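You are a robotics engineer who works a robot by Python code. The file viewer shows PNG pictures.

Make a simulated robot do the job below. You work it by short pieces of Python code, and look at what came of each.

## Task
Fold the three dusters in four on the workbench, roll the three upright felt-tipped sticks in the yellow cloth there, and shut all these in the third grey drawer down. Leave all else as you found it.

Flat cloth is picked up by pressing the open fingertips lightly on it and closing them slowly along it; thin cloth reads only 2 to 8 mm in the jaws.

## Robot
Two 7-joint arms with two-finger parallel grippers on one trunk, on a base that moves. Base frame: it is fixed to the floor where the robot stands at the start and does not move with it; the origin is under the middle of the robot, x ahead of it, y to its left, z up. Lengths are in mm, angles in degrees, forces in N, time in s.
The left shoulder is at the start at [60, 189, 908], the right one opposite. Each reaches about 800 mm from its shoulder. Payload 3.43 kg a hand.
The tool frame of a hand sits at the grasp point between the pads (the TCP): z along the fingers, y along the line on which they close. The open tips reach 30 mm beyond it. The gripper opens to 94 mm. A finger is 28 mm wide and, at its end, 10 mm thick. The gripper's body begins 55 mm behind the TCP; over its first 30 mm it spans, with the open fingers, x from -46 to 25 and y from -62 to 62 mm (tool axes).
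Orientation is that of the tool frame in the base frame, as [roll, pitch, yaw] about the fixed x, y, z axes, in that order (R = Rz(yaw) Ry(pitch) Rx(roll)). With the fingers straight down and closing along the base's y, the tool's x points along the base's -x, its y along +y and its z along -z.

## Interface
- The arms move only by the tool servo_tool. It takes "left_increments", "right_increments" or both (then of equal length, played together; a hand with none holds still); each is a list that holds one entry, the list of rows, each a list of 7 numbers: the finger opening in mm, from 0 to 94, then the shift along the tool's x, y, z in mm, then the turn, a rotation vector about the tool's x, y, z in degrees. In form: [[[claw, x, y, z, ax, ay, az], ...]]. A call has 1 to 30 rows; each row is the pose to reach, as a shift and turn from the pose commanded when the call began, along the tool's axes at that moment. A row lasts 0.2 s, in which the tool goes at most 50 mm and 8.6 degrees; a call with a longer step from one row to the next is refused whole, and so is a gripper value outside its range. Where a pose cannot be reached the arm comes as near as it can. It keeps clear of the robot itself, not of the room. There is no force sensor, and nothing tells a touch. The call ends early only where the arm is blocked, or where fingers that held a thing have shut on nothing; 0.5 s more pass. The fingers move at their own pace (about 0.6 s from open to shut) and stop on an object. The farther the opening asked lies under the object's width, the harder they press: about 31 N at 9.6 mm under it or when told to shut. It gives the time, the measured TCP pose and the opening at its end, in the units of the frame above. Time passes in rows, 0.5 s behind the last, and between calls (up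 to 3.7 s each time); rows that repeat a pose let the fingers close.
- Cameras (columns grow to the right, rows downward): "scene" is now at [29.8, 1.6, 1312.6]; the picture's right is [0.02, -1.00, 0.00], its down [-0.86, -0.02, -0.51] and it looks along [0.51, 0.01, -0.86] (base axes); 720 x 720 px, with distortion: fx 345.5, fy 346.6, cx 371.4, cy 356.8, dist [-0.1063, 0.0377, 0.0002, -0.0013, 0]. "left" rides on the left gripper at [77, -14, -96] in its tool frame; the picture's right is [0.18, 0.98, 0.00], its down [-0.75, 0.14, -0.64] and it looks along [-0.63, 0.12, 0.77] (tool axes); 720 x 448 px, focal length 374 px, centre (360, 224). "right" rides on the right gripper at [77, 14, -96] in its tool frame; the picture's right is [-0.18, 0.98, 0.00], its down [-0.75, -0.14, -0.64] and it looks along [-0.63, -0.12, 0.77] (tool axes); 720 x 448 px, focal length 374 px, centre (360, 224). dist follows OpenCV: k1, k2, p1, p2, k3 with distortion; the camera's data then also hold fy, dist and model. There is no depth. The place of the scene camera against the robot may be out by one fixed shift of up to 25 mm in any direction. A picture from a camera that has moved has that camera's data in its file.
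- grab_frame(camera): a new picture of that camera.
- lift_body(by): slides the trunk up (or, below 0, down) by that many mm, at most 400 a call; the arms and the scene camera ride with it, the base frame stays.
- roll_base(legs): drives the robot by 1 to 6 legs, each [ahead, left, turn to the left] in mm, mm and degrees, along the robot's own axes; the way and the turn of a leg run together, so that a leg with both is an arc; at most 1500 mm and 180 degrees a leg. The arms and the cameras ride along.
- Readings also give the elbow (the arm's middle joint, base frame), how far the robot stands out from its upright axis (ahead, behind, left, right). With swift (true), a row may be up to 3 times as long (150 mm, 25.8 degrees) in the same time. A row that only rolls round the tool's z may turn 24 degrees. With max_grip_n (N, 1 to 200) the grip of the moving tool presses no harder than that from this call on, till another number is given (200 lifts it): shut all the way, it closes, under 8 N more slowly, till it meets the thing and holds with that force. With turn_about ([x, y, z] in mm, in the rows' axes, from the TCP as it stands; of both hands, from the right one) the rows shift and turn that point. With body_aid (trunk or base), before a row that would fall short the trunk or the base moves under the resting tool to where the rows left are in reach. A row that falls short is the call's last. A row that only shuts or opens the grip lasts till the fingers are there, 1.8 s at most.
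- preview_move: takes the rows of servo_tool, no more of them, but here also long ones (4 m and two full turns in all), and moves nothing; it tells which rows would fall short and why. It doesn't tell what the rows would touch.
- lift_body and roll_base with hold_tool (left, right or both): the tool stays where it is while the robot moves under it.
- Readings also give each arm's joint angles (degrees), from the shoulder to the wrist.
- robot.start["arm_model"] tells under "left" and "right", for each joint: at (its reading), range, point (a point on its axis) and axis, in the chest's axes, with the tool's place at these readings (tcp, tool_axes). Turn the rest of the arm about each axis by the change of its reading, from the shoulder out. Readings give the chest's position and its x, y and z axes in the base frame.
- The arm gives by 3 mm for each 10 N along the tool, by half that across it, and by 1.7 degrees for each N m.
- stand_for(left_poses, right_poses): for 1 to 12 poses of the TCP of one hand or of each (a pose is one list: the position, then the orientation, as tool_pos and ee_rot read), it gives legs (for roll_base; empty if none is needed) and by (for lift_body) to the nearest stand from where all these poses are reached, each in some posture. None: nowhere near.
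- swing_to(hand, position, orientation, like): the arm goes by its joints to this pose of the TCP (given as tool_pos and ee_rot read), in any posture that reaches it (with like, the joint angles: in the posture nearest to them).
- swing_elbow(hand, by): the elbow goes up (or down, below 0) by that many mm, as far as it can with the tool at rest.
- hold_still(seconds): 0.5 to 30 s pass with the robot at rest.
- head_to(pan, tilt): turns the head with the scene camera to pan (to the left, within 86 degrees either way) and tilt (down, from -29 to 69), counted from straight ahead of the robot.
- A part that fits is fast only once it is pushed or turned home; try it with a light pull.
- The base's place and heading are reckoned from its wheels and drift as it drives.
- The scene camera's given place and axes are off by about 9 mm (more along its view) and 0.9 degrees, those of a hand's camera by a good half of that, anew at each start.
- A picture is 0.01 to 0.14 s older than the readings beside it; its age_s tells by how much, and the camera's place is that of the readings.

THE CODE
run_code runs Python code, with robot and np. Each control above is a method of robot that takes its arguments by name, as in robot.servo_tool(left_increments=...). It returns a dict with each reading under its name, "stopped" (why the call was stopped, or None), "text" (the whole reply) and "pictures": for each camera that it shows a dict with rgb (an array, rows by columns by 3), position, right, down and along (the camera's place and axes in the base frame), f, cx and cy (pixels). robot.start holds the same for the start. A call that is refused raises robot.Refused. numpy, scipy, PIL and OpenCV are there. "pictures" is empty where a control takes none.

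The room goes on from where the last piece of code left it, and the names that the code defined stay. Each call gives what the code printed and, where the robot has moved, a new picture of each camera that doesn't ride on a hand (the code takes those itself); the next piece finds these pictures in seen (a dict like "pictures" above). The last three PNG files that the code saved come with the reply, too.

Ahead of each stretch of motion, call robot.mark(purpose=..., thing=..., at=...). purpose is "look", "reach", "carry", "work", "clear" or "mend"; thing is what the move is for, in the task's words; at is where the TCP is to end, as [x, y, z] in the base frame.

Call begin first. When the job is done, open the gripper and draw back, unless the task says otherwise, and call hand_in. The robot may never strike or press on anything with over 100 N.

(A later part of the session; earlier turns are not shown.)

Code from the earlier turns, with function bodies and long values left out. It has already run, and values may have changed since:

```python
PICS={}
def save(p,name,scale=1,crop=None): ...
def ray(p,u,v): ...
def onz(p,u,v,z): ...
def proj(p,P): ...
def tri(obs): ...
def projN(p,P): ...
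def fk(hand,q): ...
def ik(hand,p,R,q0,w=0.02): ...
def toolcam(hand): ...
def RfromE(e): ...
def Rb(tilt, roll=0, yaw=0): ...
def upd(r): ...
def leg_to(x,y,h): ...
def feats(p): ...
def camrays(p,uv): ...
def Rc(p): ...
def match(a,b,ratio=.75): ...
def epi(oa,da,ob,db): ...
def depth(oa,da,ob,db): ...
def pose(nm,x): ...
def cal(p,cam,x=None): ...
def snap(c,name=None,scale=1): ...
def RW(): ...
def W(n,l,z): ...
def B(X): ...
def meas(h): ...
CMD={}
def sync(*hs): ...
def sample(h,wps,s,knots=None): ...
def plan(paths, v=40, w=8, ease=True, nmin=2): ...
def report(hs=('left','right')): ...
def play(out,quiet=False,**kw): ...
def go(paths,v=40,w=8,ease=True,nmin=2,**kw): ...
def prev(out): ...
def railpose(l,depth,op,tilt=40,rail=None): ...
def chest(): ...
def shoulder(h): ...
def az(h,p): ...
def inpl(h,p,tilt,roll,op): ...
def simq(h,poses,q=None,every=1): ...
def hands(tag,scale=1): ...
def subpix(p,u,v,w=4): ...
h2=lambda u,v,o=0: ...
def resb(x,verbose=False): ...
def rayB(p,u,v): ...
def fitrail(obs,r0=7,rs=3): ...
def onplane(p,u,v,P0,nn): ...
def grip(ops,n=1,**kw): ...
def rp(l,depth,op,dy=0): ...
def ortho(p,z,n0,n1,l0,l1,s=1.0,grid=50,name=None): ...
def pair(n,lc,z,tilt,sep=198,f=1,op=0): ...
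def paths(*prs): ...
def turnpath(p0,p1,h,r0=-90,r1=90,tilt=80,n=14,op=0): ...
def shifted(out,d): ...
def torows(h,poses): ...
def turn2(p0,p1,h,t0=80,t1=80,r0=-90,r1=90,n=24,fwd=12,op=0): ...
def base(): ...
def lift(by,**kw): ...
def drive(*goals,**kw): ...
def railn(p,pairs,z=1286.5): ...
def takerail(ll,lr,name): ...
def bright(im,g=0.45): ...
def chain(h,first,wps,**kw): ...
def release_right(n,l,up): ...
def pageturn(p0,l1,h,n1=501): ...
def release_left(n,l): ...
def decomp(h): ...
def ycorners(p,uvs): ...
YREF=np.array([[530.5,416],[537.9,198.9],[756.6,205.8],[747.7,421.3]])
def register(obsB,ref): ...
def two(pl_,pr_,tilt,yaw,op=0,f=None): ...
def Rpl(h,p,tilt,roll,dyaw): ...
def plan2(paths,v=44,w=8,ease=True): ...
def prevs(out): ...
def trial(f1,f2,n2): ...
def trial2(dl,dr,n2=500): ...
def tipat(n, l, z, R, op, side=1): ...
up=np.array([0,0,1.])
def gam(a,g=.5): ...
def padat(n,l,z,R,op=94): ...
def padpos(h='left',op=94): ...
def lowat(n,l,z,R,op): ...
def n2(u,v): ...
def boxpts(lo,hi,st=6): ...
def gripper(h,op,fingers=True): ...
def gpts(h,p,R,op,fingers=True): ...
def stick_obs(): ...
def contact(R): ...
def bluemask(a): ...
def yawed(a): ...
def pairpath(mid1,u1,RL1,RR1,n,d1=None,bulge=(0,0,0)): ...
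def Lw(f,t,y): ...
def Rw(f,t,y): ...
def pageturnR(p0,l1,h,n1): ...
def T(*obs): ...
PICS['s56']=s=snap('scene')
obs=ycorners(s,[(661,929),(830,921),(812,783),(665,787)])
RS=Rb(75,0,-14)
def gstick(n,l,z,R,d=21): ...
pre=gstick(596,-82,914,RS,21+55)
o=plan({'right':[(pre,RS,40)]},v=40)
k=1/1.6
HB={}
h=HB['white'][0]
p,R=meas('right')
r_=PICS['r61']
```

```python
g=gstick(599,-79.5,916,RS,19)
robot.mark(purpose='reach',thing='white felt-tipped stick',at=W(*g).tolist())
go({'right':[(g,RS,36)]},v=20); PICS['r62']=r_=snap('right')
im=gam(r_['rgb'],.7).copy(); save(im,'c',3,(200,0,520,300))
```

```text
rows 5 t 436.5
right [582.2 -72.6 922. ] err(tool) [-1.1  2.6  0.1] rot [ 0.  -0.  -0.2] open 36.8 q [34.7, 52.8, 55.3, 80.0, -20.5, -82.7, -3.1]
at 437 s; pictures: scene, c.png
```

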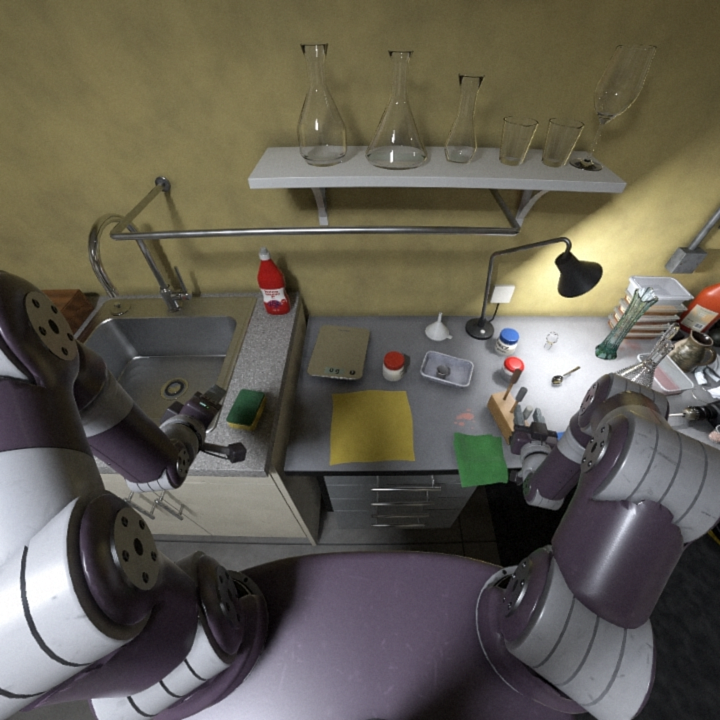

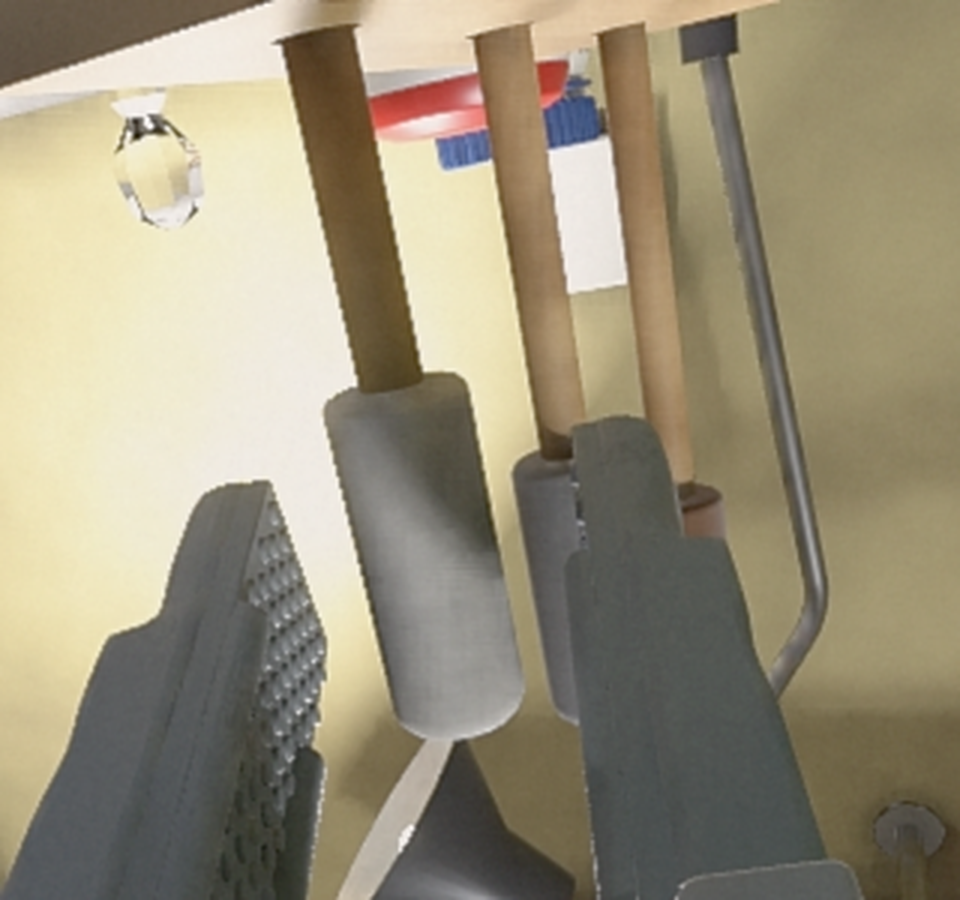

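```python
X,e=T(('r60',183*k,173*k),('r61',554*k,127*k),('r62',331,132)); p,R=meas('right'); print(X,e,np.round(R.T@(X+[0,0,20]-p),1))
loc=R.T@(X+[0,0,20]-p)
if abs(loc[1])<3 and 14<loc[2]<22:
    robot.mark(purpose='carry',thing='white felt-tipped stick',at=W(*(g+[0,0,66])).tolist())
    grip({'right':0},n=1,max_grip_n=12)
    go({'right':[(g+[0,0,66],RS,0)]},v=16); PICS['r63']=r_=snap('right'); PICS['s58']=s=snap('scene'); save(gam(r_['rgb'],.7),'c',2); save(s,'c2',6,(470,340,590,460))
```

```text
[600.6 -78.5 896.4] 1.6 [ 0.4 -1.3 20.1]
rows 1 t 438.1
right [581.8 -72.9 921.8] err(tool) [-0.9  2.2 -0.2] rot [ 0.  -0.1 -0.1] open 16.8 q [34.8, 52.9, 55.4, 79.9, -20.6, -82.8, -3.1]
rows 7 t 440.1
right [581.6 -72.3 987.5] err(tool) [-0.5  2.8 -0.4] rot [ 0.  -0.1 -0.1] open 16.8 q [34.8, 38.3, 55.7, 91.7, -20.7, -80.4, -2.2]
at 440 s; pictures: scene, c.png, c2.png
```

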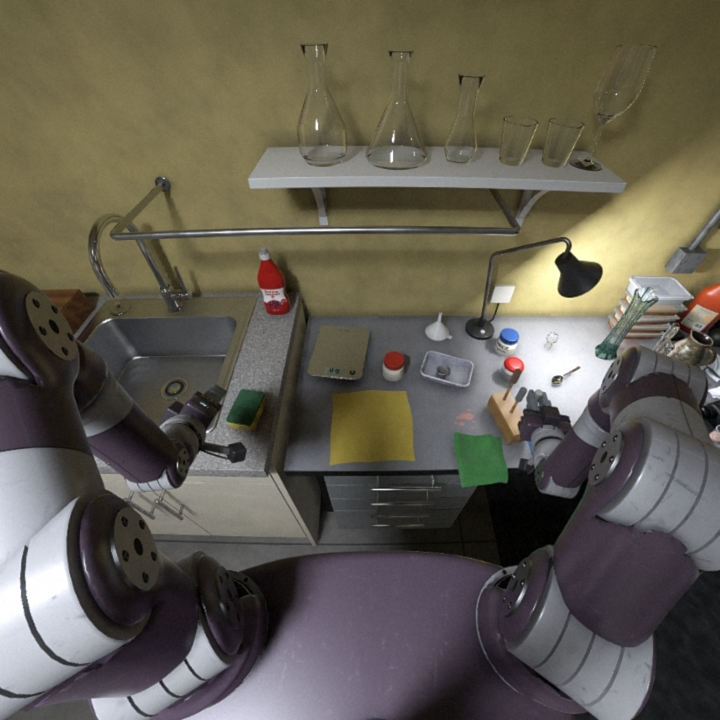

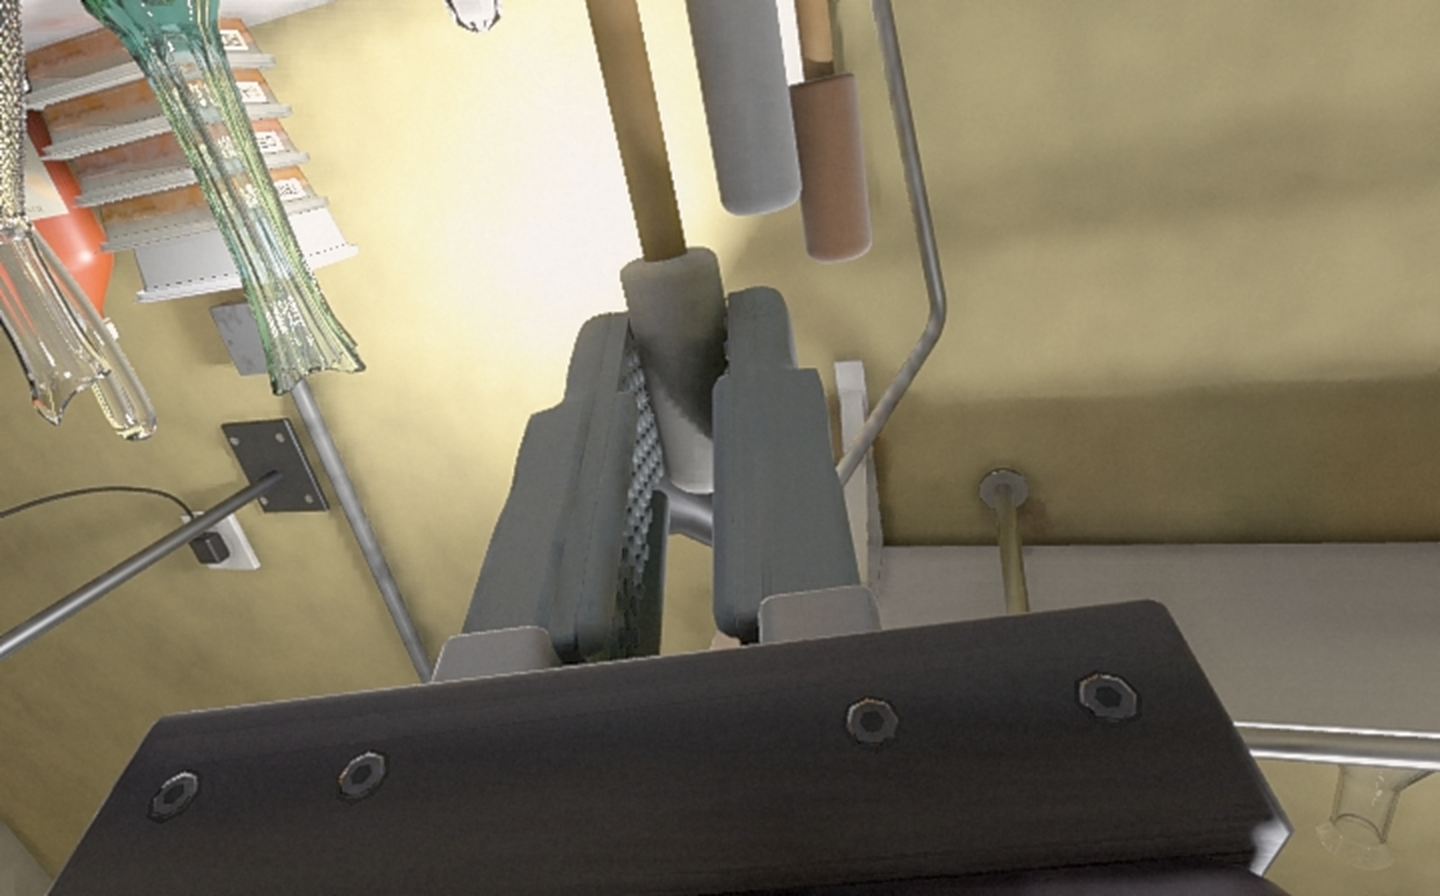

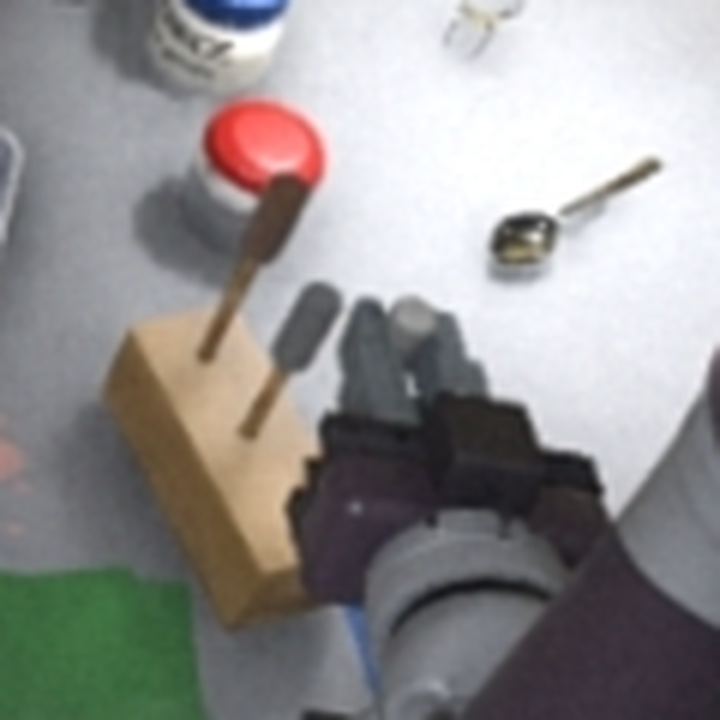

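```python
def Rlay(head):  # head: +1 to the left, -1 to the right
    s_=-head; a=np.radians(15); x=np.array([0,s_*np.cos(a),np.sin(a)]); z=np.array([0,s_*np.sin(a),-np.cos(a)]); return np.c_[x,np.cross(z,x),z]
def carry(head,n,l,z,dy=0,op=0,d=20):
    Rf=Rlay(head); pf=np.array([n,l,z])-d*Rf[:,2]; ro=-head*90
    m1=[570,0.35*l+10,990]; m2=[585,0.75*l+5,935]
    r2=ro+az('right',m2)
    f=lambda p:None if dy==0 else az('right',p)+dy
    o=plan2({'right':[[*m1,48,r2*.45,None,op],[*m2,8,r2*.9,None,op]]},v=42,w=8,ease=False)['right']
    return chain('right',o,[(pf,Rf,op)],v=22)
o=carry(-1,598,296,832); print(len(o),prevs({'right':o})); _=simq('right',o,every=2)
```

```text
22 every row is in reach
right 0 [578. -43. 988.] [ 30  36  56  96 -17 -79   5] 0.0
right 2 [574.  16. 989.] [ 19  30  55 104  -8 -74  19] 0.0
right 4 [571.  68. 990.] [  9  26  52 109  -2 -65  33] 0.0
right 6 [570. 112. 990.] [  2  24  48 112   0 -52  46] 0.0
right 8 [571. 148. 986.] [ -3  24  43 112   0 -37  58] 0.0
right 10 [574. 180. 974.] [ -8  27  37 107   0 -21  70] 0.0
right 12 [578. 207. 956.] [-12  33  32 100   0  -5  82] 0.0
right 14 [585. 227. 935.] [-14  42  27  91   0  13  93] 0.0
right 16 [588. 241. 916.] [-14  46  27  86  12  15  84] 0.0
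right 18 [593. 265. 885.] [-15  52  29  77  27  19  75] 0.0
right 20 [597. 286. 858.] [-15  59  29  69  35  24  71] 0.0
right 21 [598. 291. 851.] [-15  60  28  67  37  25  71] 0.0
at 440 s; pictures: scene
```

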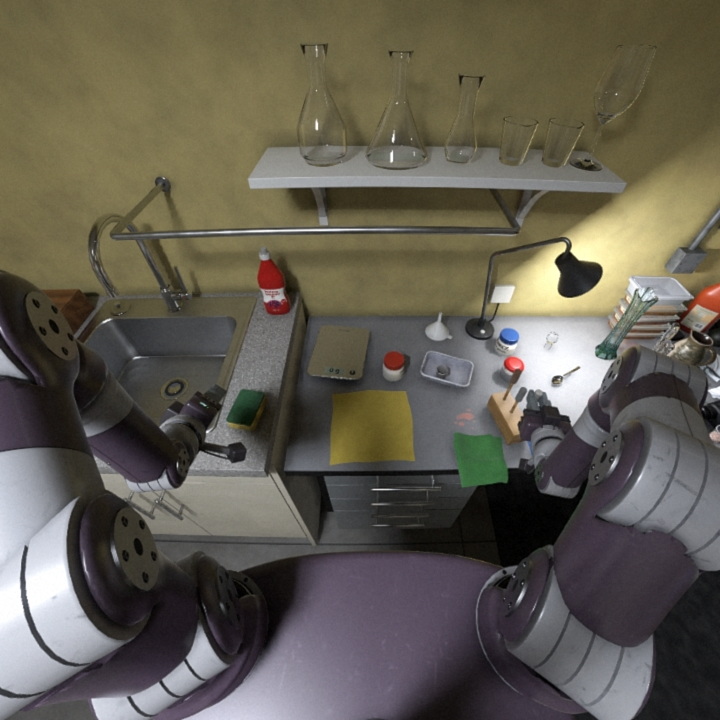

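```python
robot.mark(purpose='carry',thing='white felt-tipped stick',at=W(*o[-1][0]).tolist())
play({'right':o}); PICS['r64']=r_=snap('right'); PICS['s59']=s=snap('scene'); PICS['l64']=snap('left'); save(gam(r_['rgb'],.7),'c',2); ortho(s,808,480,790,150,470,s=2.5,name='o')
```

```text
rows 22 t 445.6
right [598.2 293.  852.2] err(tool) [ 2.3  0.2 -0.3] rot [-0.2  0.2  0. ] open 16.8 q [-15.2, 61.8, 25.0, 70.5, 39.6, 23.3, 68.2]
at 446 s; pictures: scene, c.png, o.png
```

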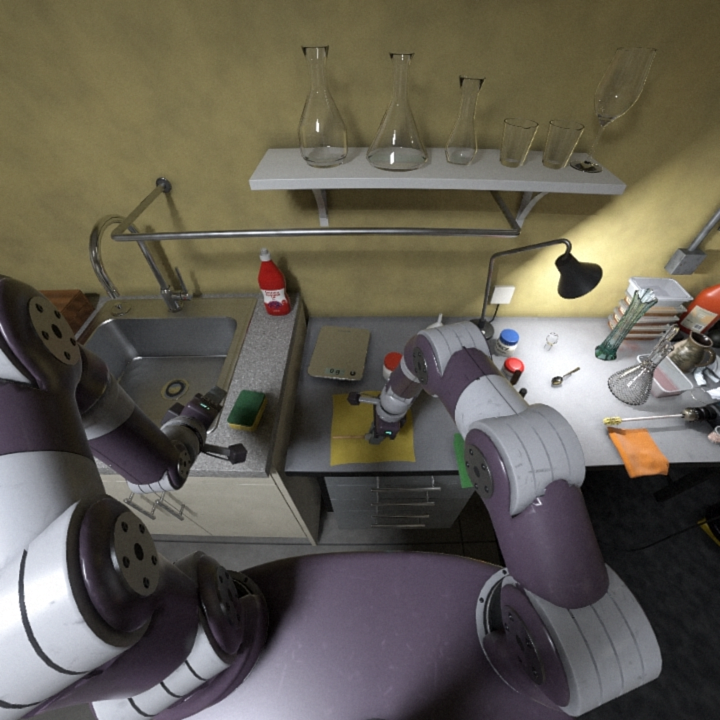

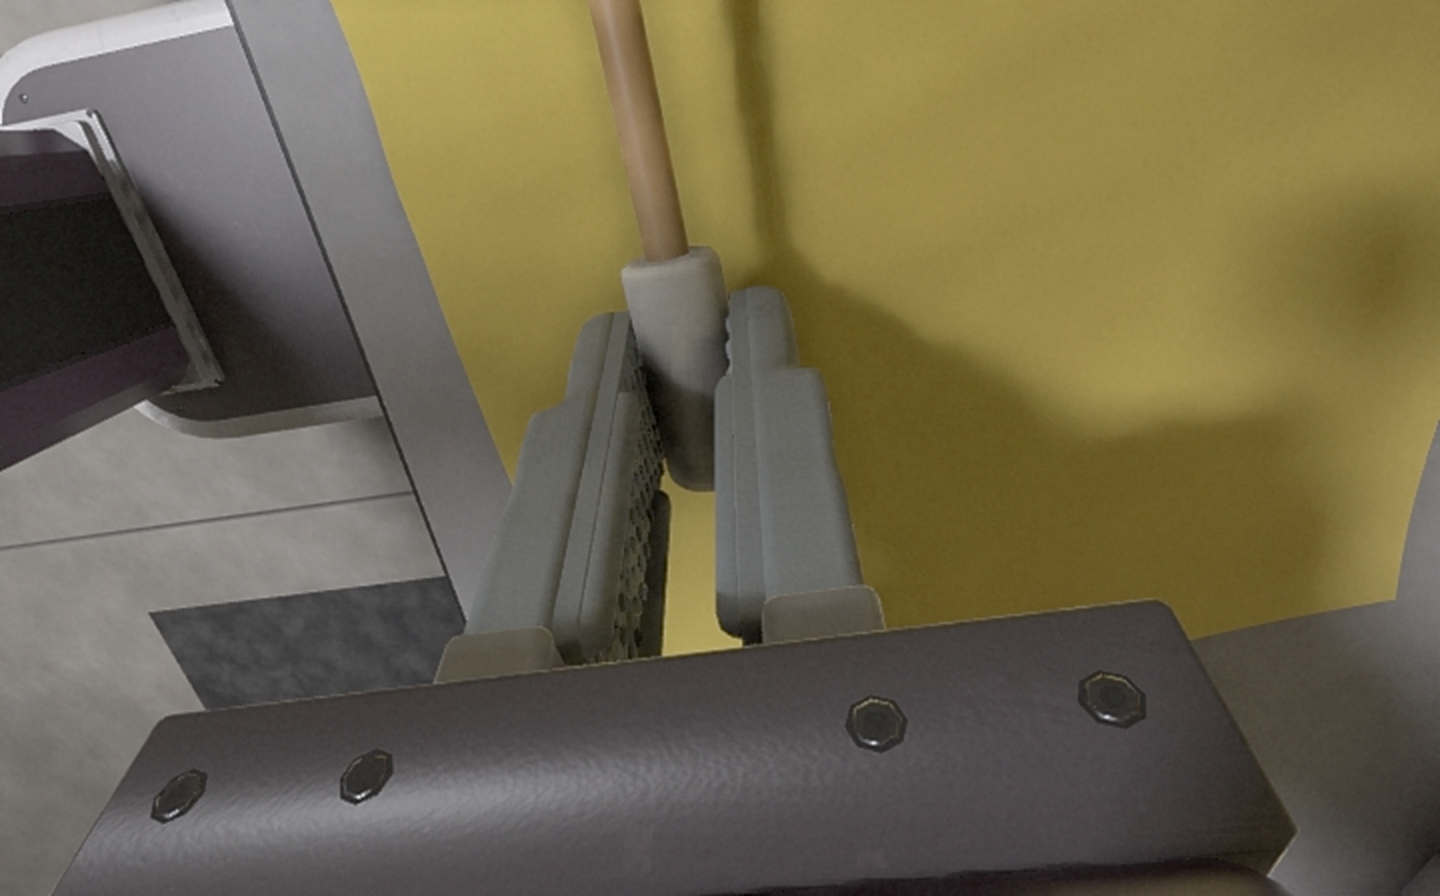

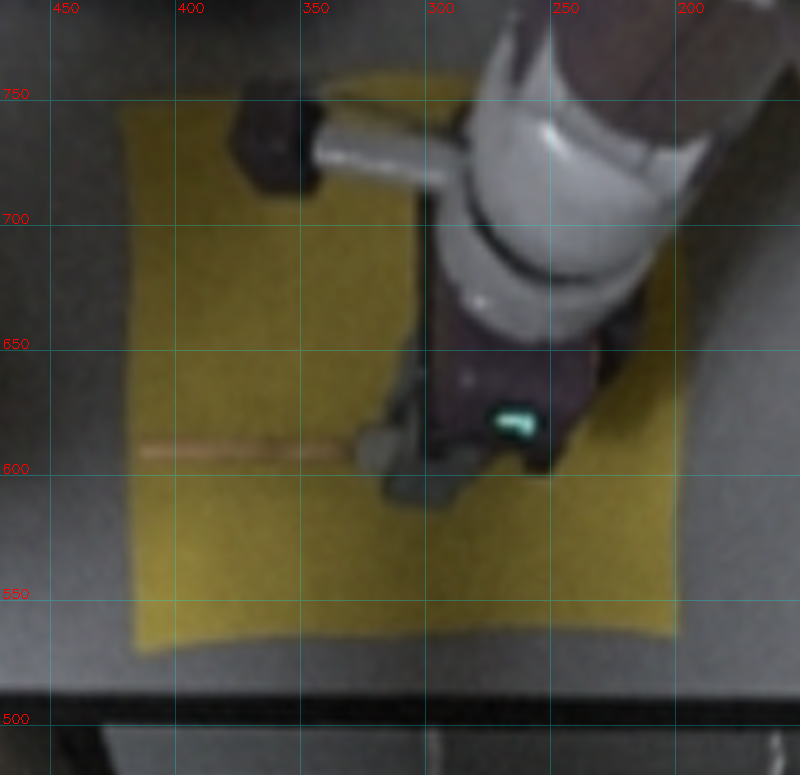

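```python
for uv in [(166,0),(210,150),(255,238),(699,299),(719,212),(113,0),(230,305)]: print(uv,np.round(onplane(r_,*uv,[0,0,808],up),1))
Rf=Rlay(-1); pf=np.array([598,283,818.])-20*Rf[:,2]
robot.mark(purpose='carry',thing='white felt-tipped stick',at=W(*pf).tolist())
go({'right':[(pf+[0,1,6],Rf,0),(pf,Rf,0)]},v=8,ease=False); print(meas('right')[0]-pf)
PICS['r65']=r2=snap('right'); save(gam(r2['rgb'],.7),'c',2)
```

```text
(166, 0) [543.3 373.2 808. ]
(210, 150) [539.5 316.4 808. ]
(255, 238) [545.9 271.2 808. ]
(699, 299) [758.6 200.5 808. ]
(719, 212) [757.9 249.2 808. ]
(113, 0) [523.5 377.  808. ]
(230, 305) [520.3 234.4 808. ]
rows 3 t 446.6
right [598.7 280.1 838.2] err(tool) [ 2.5  0.7 -0.3] rot [-0.2  0.2  0. ] open 16.8 q [-13.6, 63.7, 25.8, 68.7, 40.6, 23.0, 65.5]
[0.7 2.3 0.9]
at 447 s; pictures: scene, c.png
```

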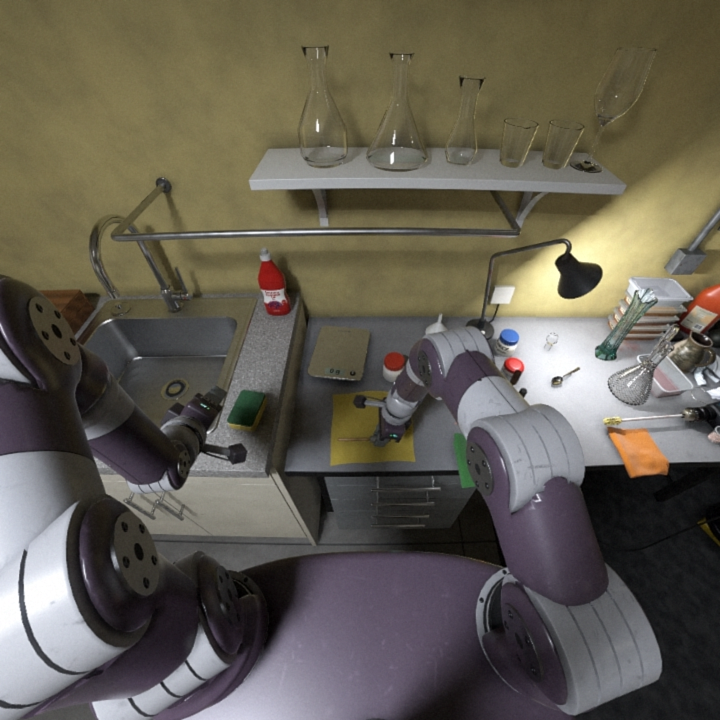

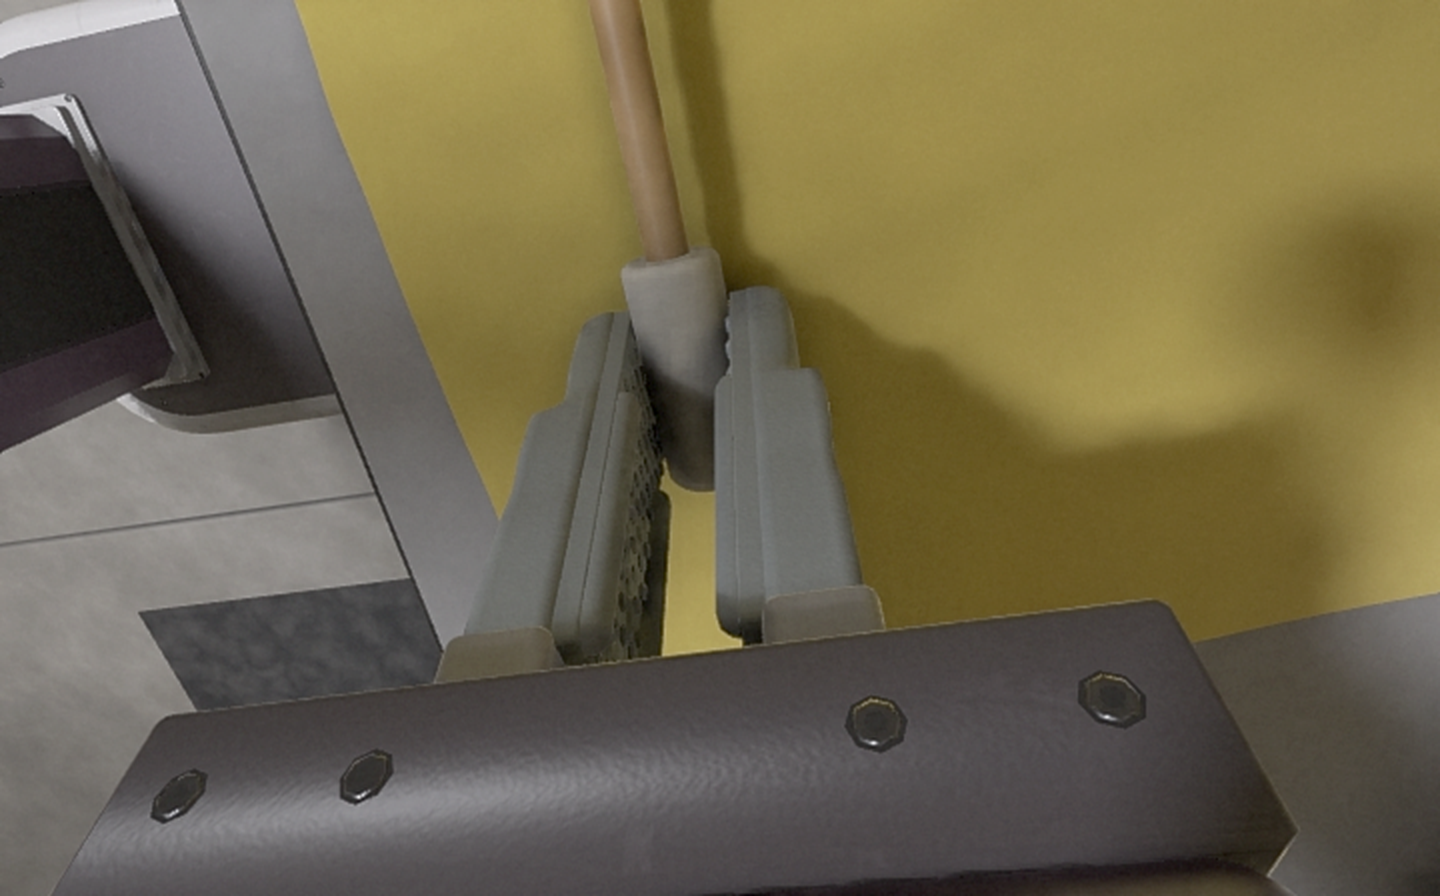

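```python
pf=pf-[0,0,5]
go({'right':[(pf,Rf,0)]},v=8,ease=False,nmin=1); print(meas('right')[0]-pf)
PICS['r66']=r2=snap('right'); save(gam(r2['rgb'],.7),'c',2)
```

```text
rows 1 t 447.1
right [598.2 279.7 833.2] err(tool) [ 2.   0.2 -0.4] rot [-0.1  0.1  0. ] open 16.8 q [-13.5, 64.6, 25.7, 68.1, 40.7, 23.0, 65.3]
[0.2 1.8 0.9]
at 447 s; pictures: scene, c.png
```

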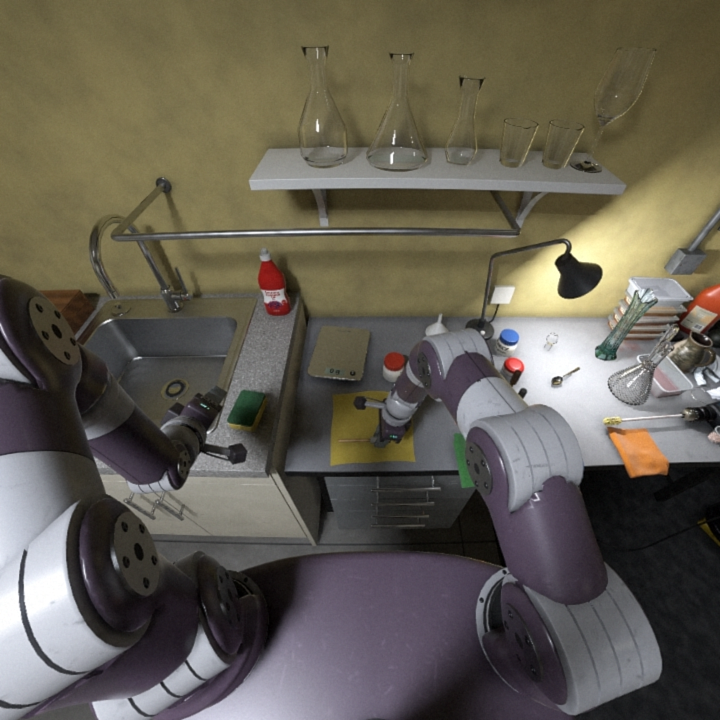

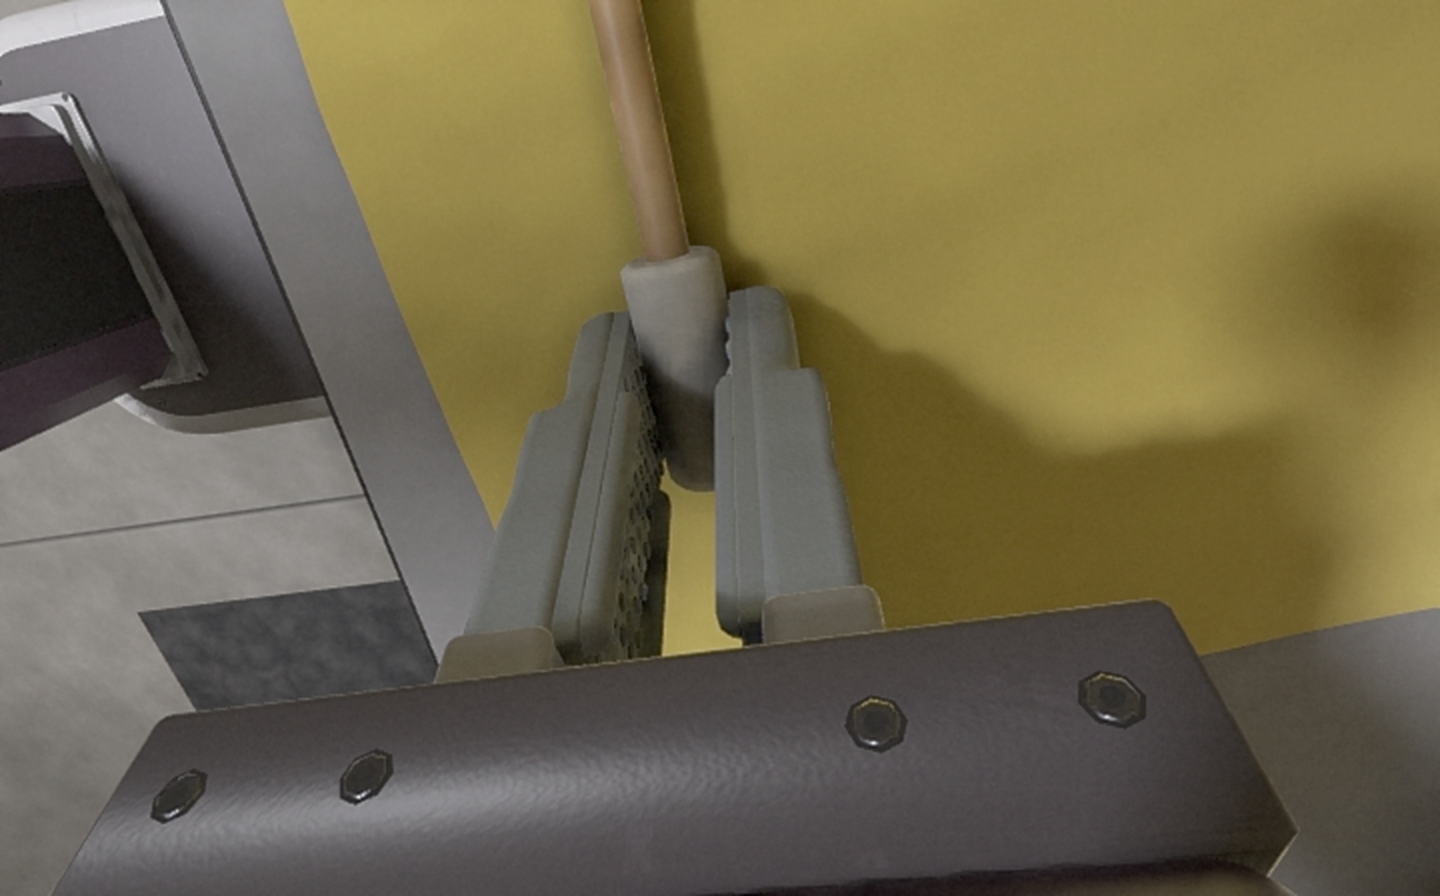

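```python
def back(head,pre,Rpre,op=36):
    p,R,_=CMD['right']; ro=-head*90
    m2=[585,p[1]*.8,925]; m1=[565,p[1]*.35,985]; r2=ro+az('right',m2)
    o=plan({'right':[(p+[0,0,22],R,26),inpl('right',m2,8,r2*.9,30)]},v=30,ease=False)['right']
    CM=CMD['right']; CMD['right']=list(o[-1])
    d=np.degrees(np.arctan2(Rpre[1,2],Rpre[0,2]))
    o2=plan2({'right':[[*m1,48,r2*.45,None,op],[*pre,75,0,d,op]]},v=42,w=8)['right']; CMD['right']=CM
    return o+o2
preG=gstick(640,-70.5,938,RS,19+42)
o=back(-1,preG,RS); t=prevs({'right':o}); print(len(o),t); _=simq('right',o,every=3)
robot.mark(purpose='clear',thing='white felt-tipped stick',at=W(*o[1][0]).tolist())
grip({'right':25},n=1); PICS['r67']=r2=snap('right'); save(gam(r2['rgb'],.7),'c',1.5)
if 'every row' in t:
    robot.mark(purpose='reach',thing='grey felt-tipped stick',at=W(*preG).tolist())
    play({'right':o}); PICS['r68']=r_=snap('right'); PICS['s60']=s=snap('scene'); save(gam(r_['rgb'],.7),'c2',2); ortho(s,812,480,790,150,470,s=2.5,name='o')
```

```text
21 every row is in reach
right 0 [598. 278. 860.] [-14  60  25  72  37  23  68] 0.0
right 3 [585. 222. 925.] [-13  45  25  91   0  11  92] 0.0
right 6 [575. 193. 952.] [-10  36  28 104   0  -9  81] 0.0
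right 9 [568. 147. 976.] [ -3  29  36 114   0 -33  64] 0.0
right 12 [565.  96. 985.] [  4  28  44 115   0 -55  46] 0.0
right 15 [568.  38. 980.] [ 14  34  50 109  -4 -72  26] 0.0
right 18 [578. -28. 964.] [ 27  44  52  96 -13 -83   5] 0.0
right 20 [583. -56. 954.] [ 32  49  51  90 -17 -85  -3] 0.0
rows 1 t 447.7
right [598.1 280.2 833.2] err(tool) [ 2.6  0.1 -0.2] rot [-0.1  0.1  0. ] open 24.8 q [-13.6, 64.6, 25.7, 68.1, 40.5, 22.9, 65.6]
rows 21 t 452.6
right [582.8 -54.6 954.7] err(tool) [-0.8  1.6 -0.6] rot [-0.1  0.1 -0.1] open 36.8 q [31.4, 41.8, 61.9, 83.2, -17.4, -81.6, -2.3]
at 453 s; pictures: scene, c.png, c2.png, o.png
```

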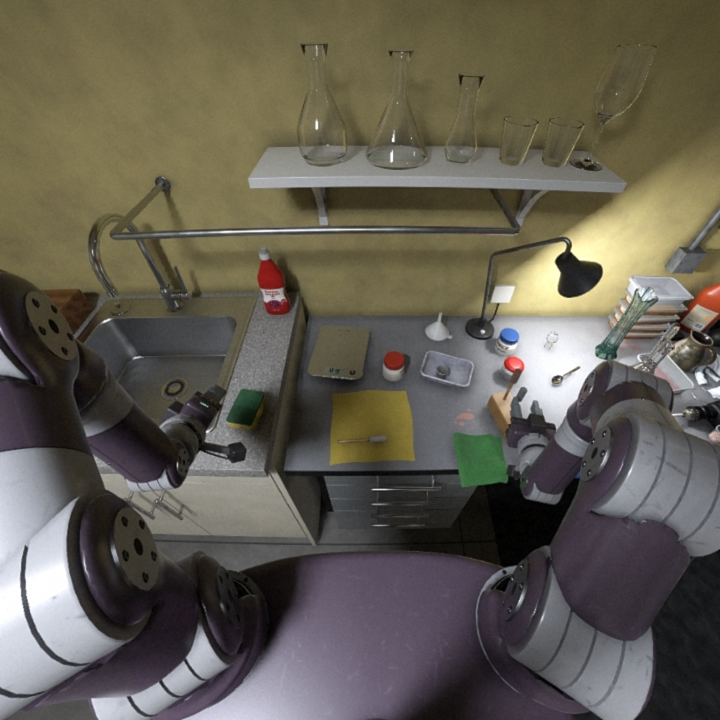

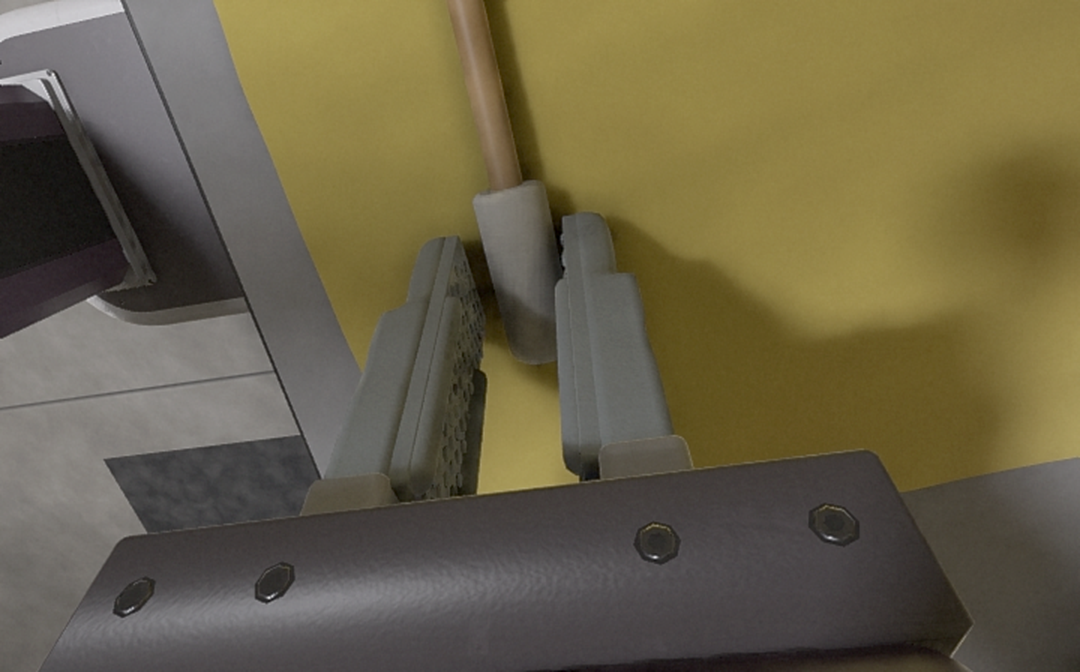

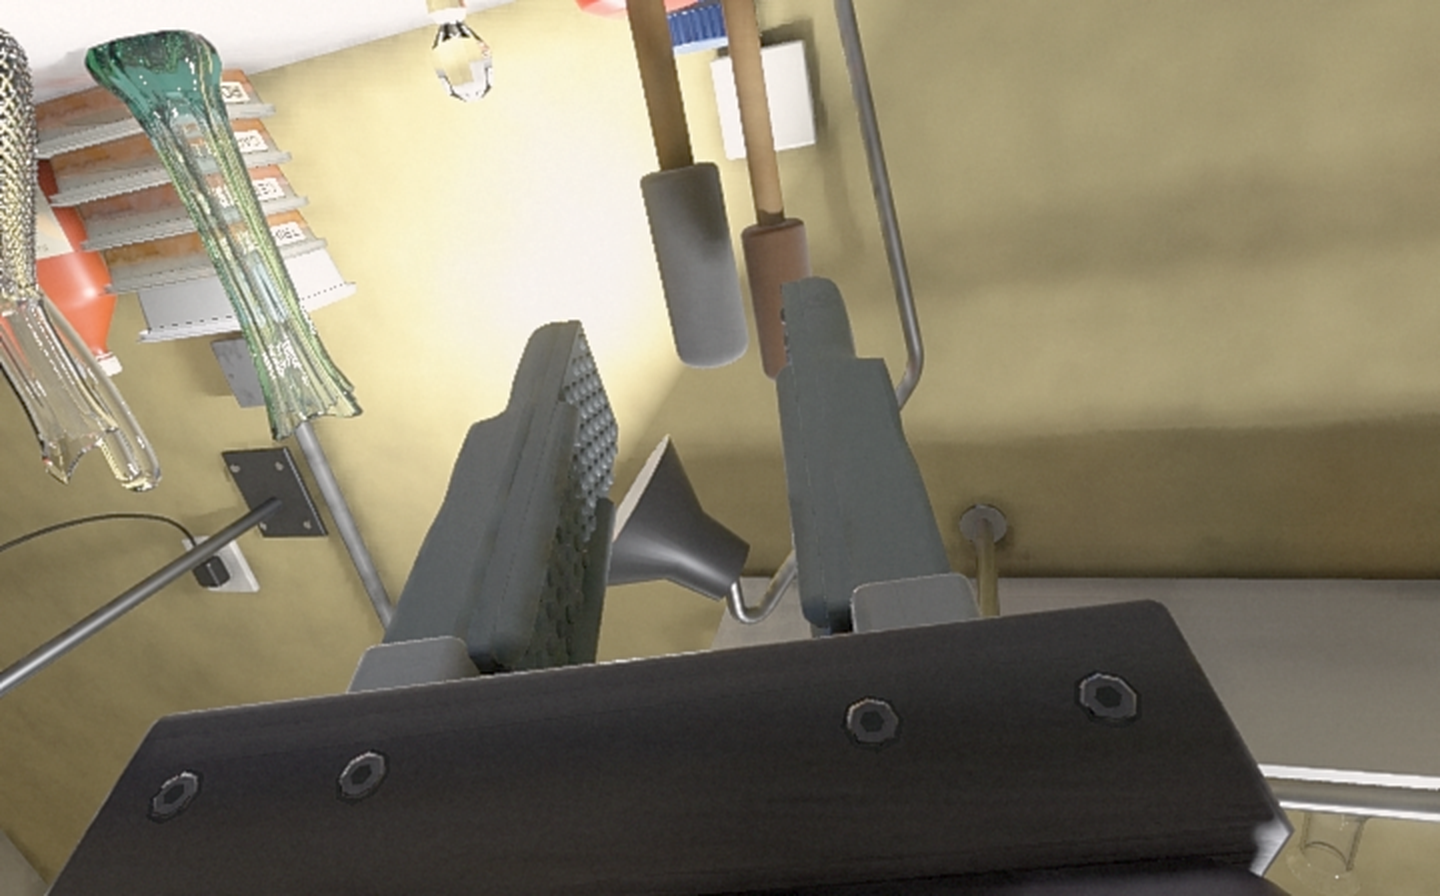

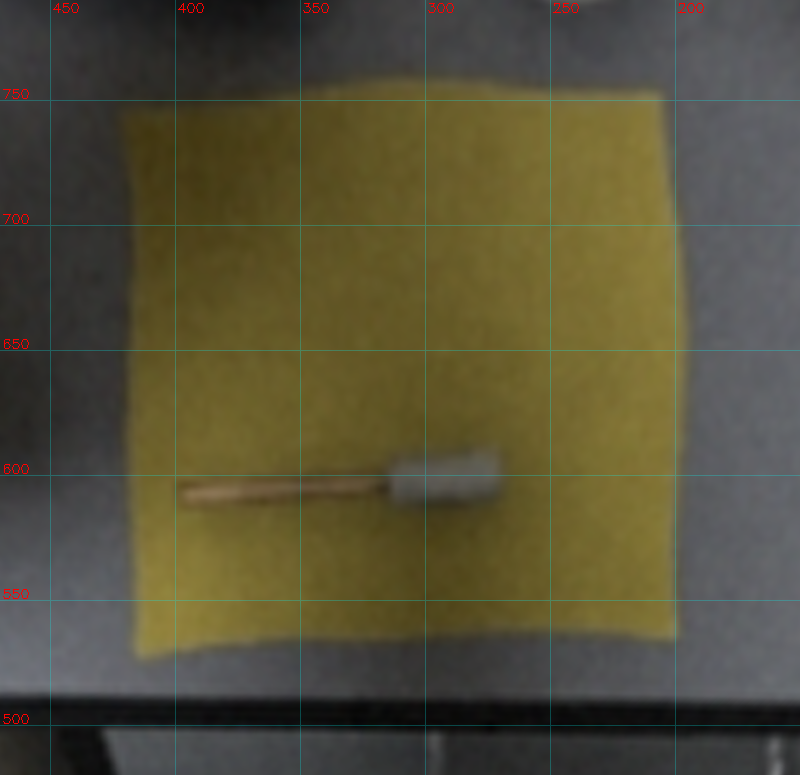

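```python
X,e=T(('r60',291*k,195*k),('r61',623*k,168*k),('r68',339,87)); print(X,e)
g=gstick(X[0]-1,X[1]-2,X[2]+20,RS,19)
robot.mark(purpose='reach',thing='grey felt-tipped stick',at=W(*g).tolist())
go({'right':[(g,RS,34)]},v=18); PICS['r69']=r_=snap('right')
p,R=meas('right'); print(np.round(R.T@(X+[0,0,20]-p),1))
save(np.hstack([gam(PICS['r62']['rgb'],.7)[:300,200:520],gam(r_['rgb'],.7)[:300,200:520]]),'c',2.2)
```

```text
[640.4 -68.5 917.5] 1.4
rows 5 t 454.9
right [621.9 -63.6 943.1] err(tool) [-0.6  2.5 -0.4] rot [-0.1  0.2 -0. ] open 34.0 q [28.8, 47.2, 57.3, 76.3, -15.2, -75.7, -0.2]
[ 0.4 -0.3 19.9]
at 455 s; pictures: scene, c.png
```

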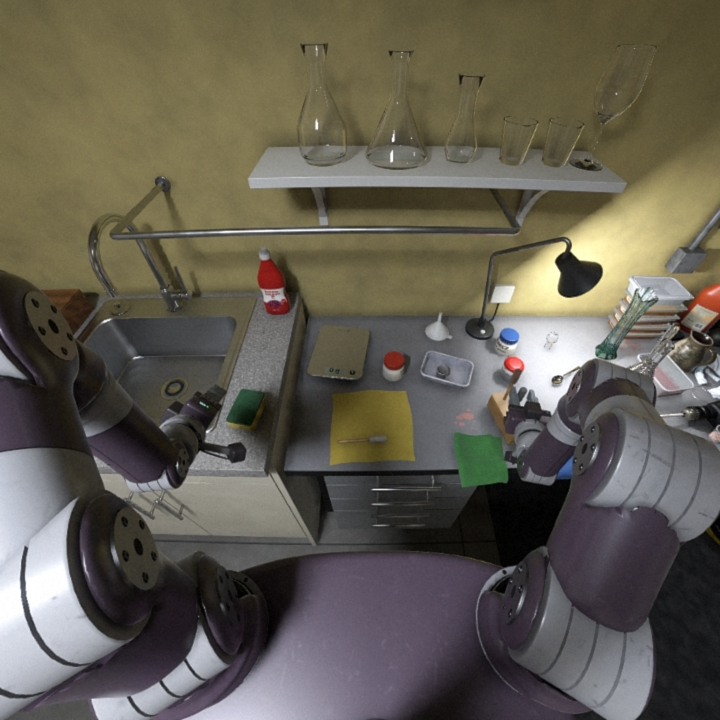

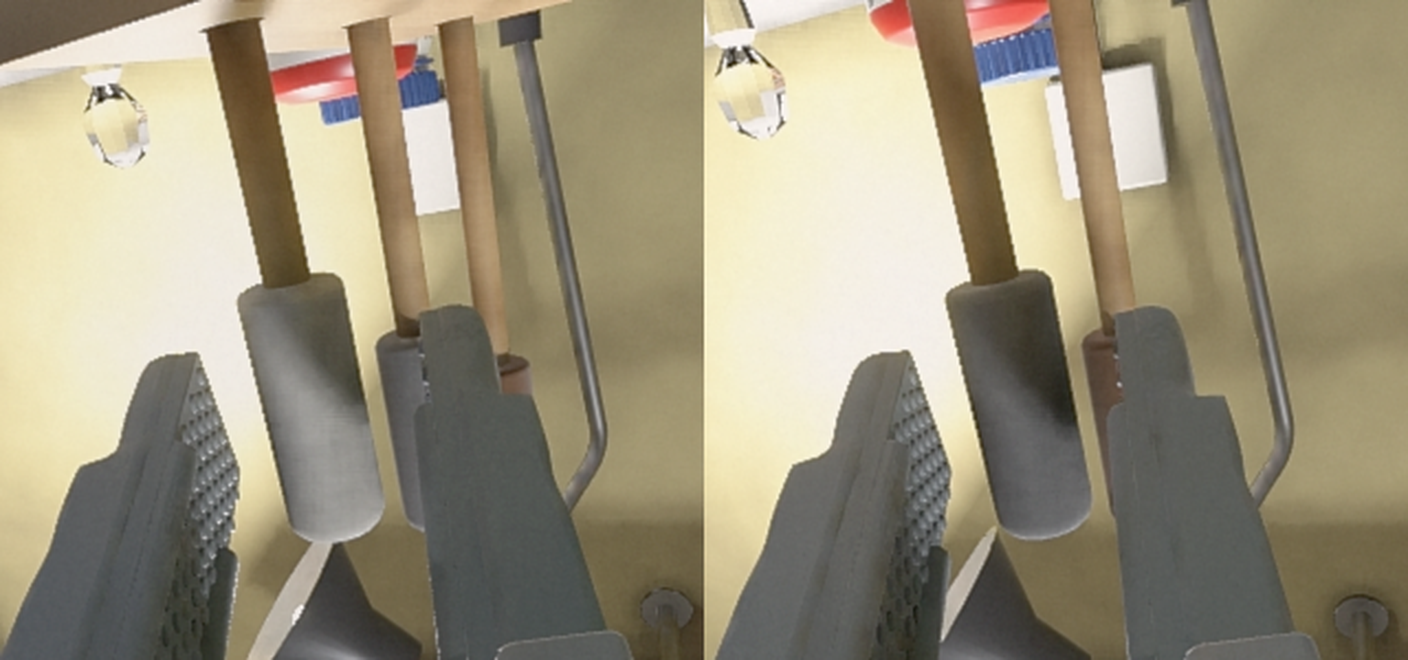

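```python
def carry(head,n,l,z,op=0,d=20,lift=66,m1z=1000):
    Rf=Rlay(head); pf=np.array([n,l,z])-d*Rf[:,2]; ro=-head*90
    p,R,_=CMD['right']
    o0=plan({'right':[(p+[0,0,lift],R,op)]},v=20,ease=False)['right']
    m1=[580,0.35*l+10,m1z]; m2=[585,0.8*l+5,930]
    r2=ro+az('right',m2)
    CM=CMD['right']; CMD['right']=list(o0[-1])
    o=plan2({'right':[[*m1,48,r2*.45,None,op],[*m2,6,r2*.9,None,op]]},v=42,w=8,ease=False)['right']; CMD['right']=CM
    o=chain('right',o0+o,[(pf+[0,0,22],Rf,op)],v=26,ease=False)
    return o+[(pf+[0,0,9],Rf,op),(pf+[0,0,2],Rf,op),(pf,Rf,op)]
o=carry(-1,584,236,813.3); t=prevs({'right':o}); print(len(o),t); _=simq('right',o,every=4)
if 'every row' in t:
    robot.mark(purpose='carry',thing='grey felt-tipped stick',at=W(*o[-1][0]).tolist())
    grip({'right':0},n=1,max_grip_n=12)
    play({'right':o}); print(meas('right')[0]-o[-1][0]); PICS['r70']=r_=snap('right'); PICS['s61']=s=snap('scene'); save(gam(r_['rgb'],.7),'c',2); ortho(s,812,480,790,150,470,s=2.5,name='o')
```

```text
26 every row is in reach
right 0 [622. -66. 959.] [ 29  44  57  79 -15 -75   0] 0.0
right 4 [ 613.  -39. 1008.] [ 25  30  58  92 -12 -71   7] 0.0
right 8 [ 584.   56. 1004.] [ 10  21  55 106  -2 -58  33] 0.0
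right 12 [580. 125. 991.] [  0  20  46 107   0 -32  57] 0.0
right 16 [582. 176. 954.] [-7 31 37 96  0 -1 79] 0.0
right 20 [584. 212. 892.] [-9 46 35 78 23 19 71] 0.0
right 24 [584. 231. 835.] [-7 56 39 65 40 24 60] 0.0
right 25 [584. 231. 833.] [-7 57 39 64 40 24 60] 0.0
rows 1 t 456.2
right [621.8 -63.6 943. ] err(tool) [-0.5  2.4 -0.5] rot [-0.2 -0.   0. ] open 16.8 q [28.9, 47.3, 57.4, 76.2, -15.2, -76.0, -0.2]
rows 26 t 462.4
right [583.9 233.3 833.5] err(tool) [ 2.6 -0.1 -0.2] rot [ 0.1 -0.2 -0.1] open 0.0 q [-7.8, 60.0, 32.1, 69.6, 43.0, 21.9, 56.8]
[-0.1  2.5  0.9]
at 462 s; pictures: scene, c.png, o.png
```

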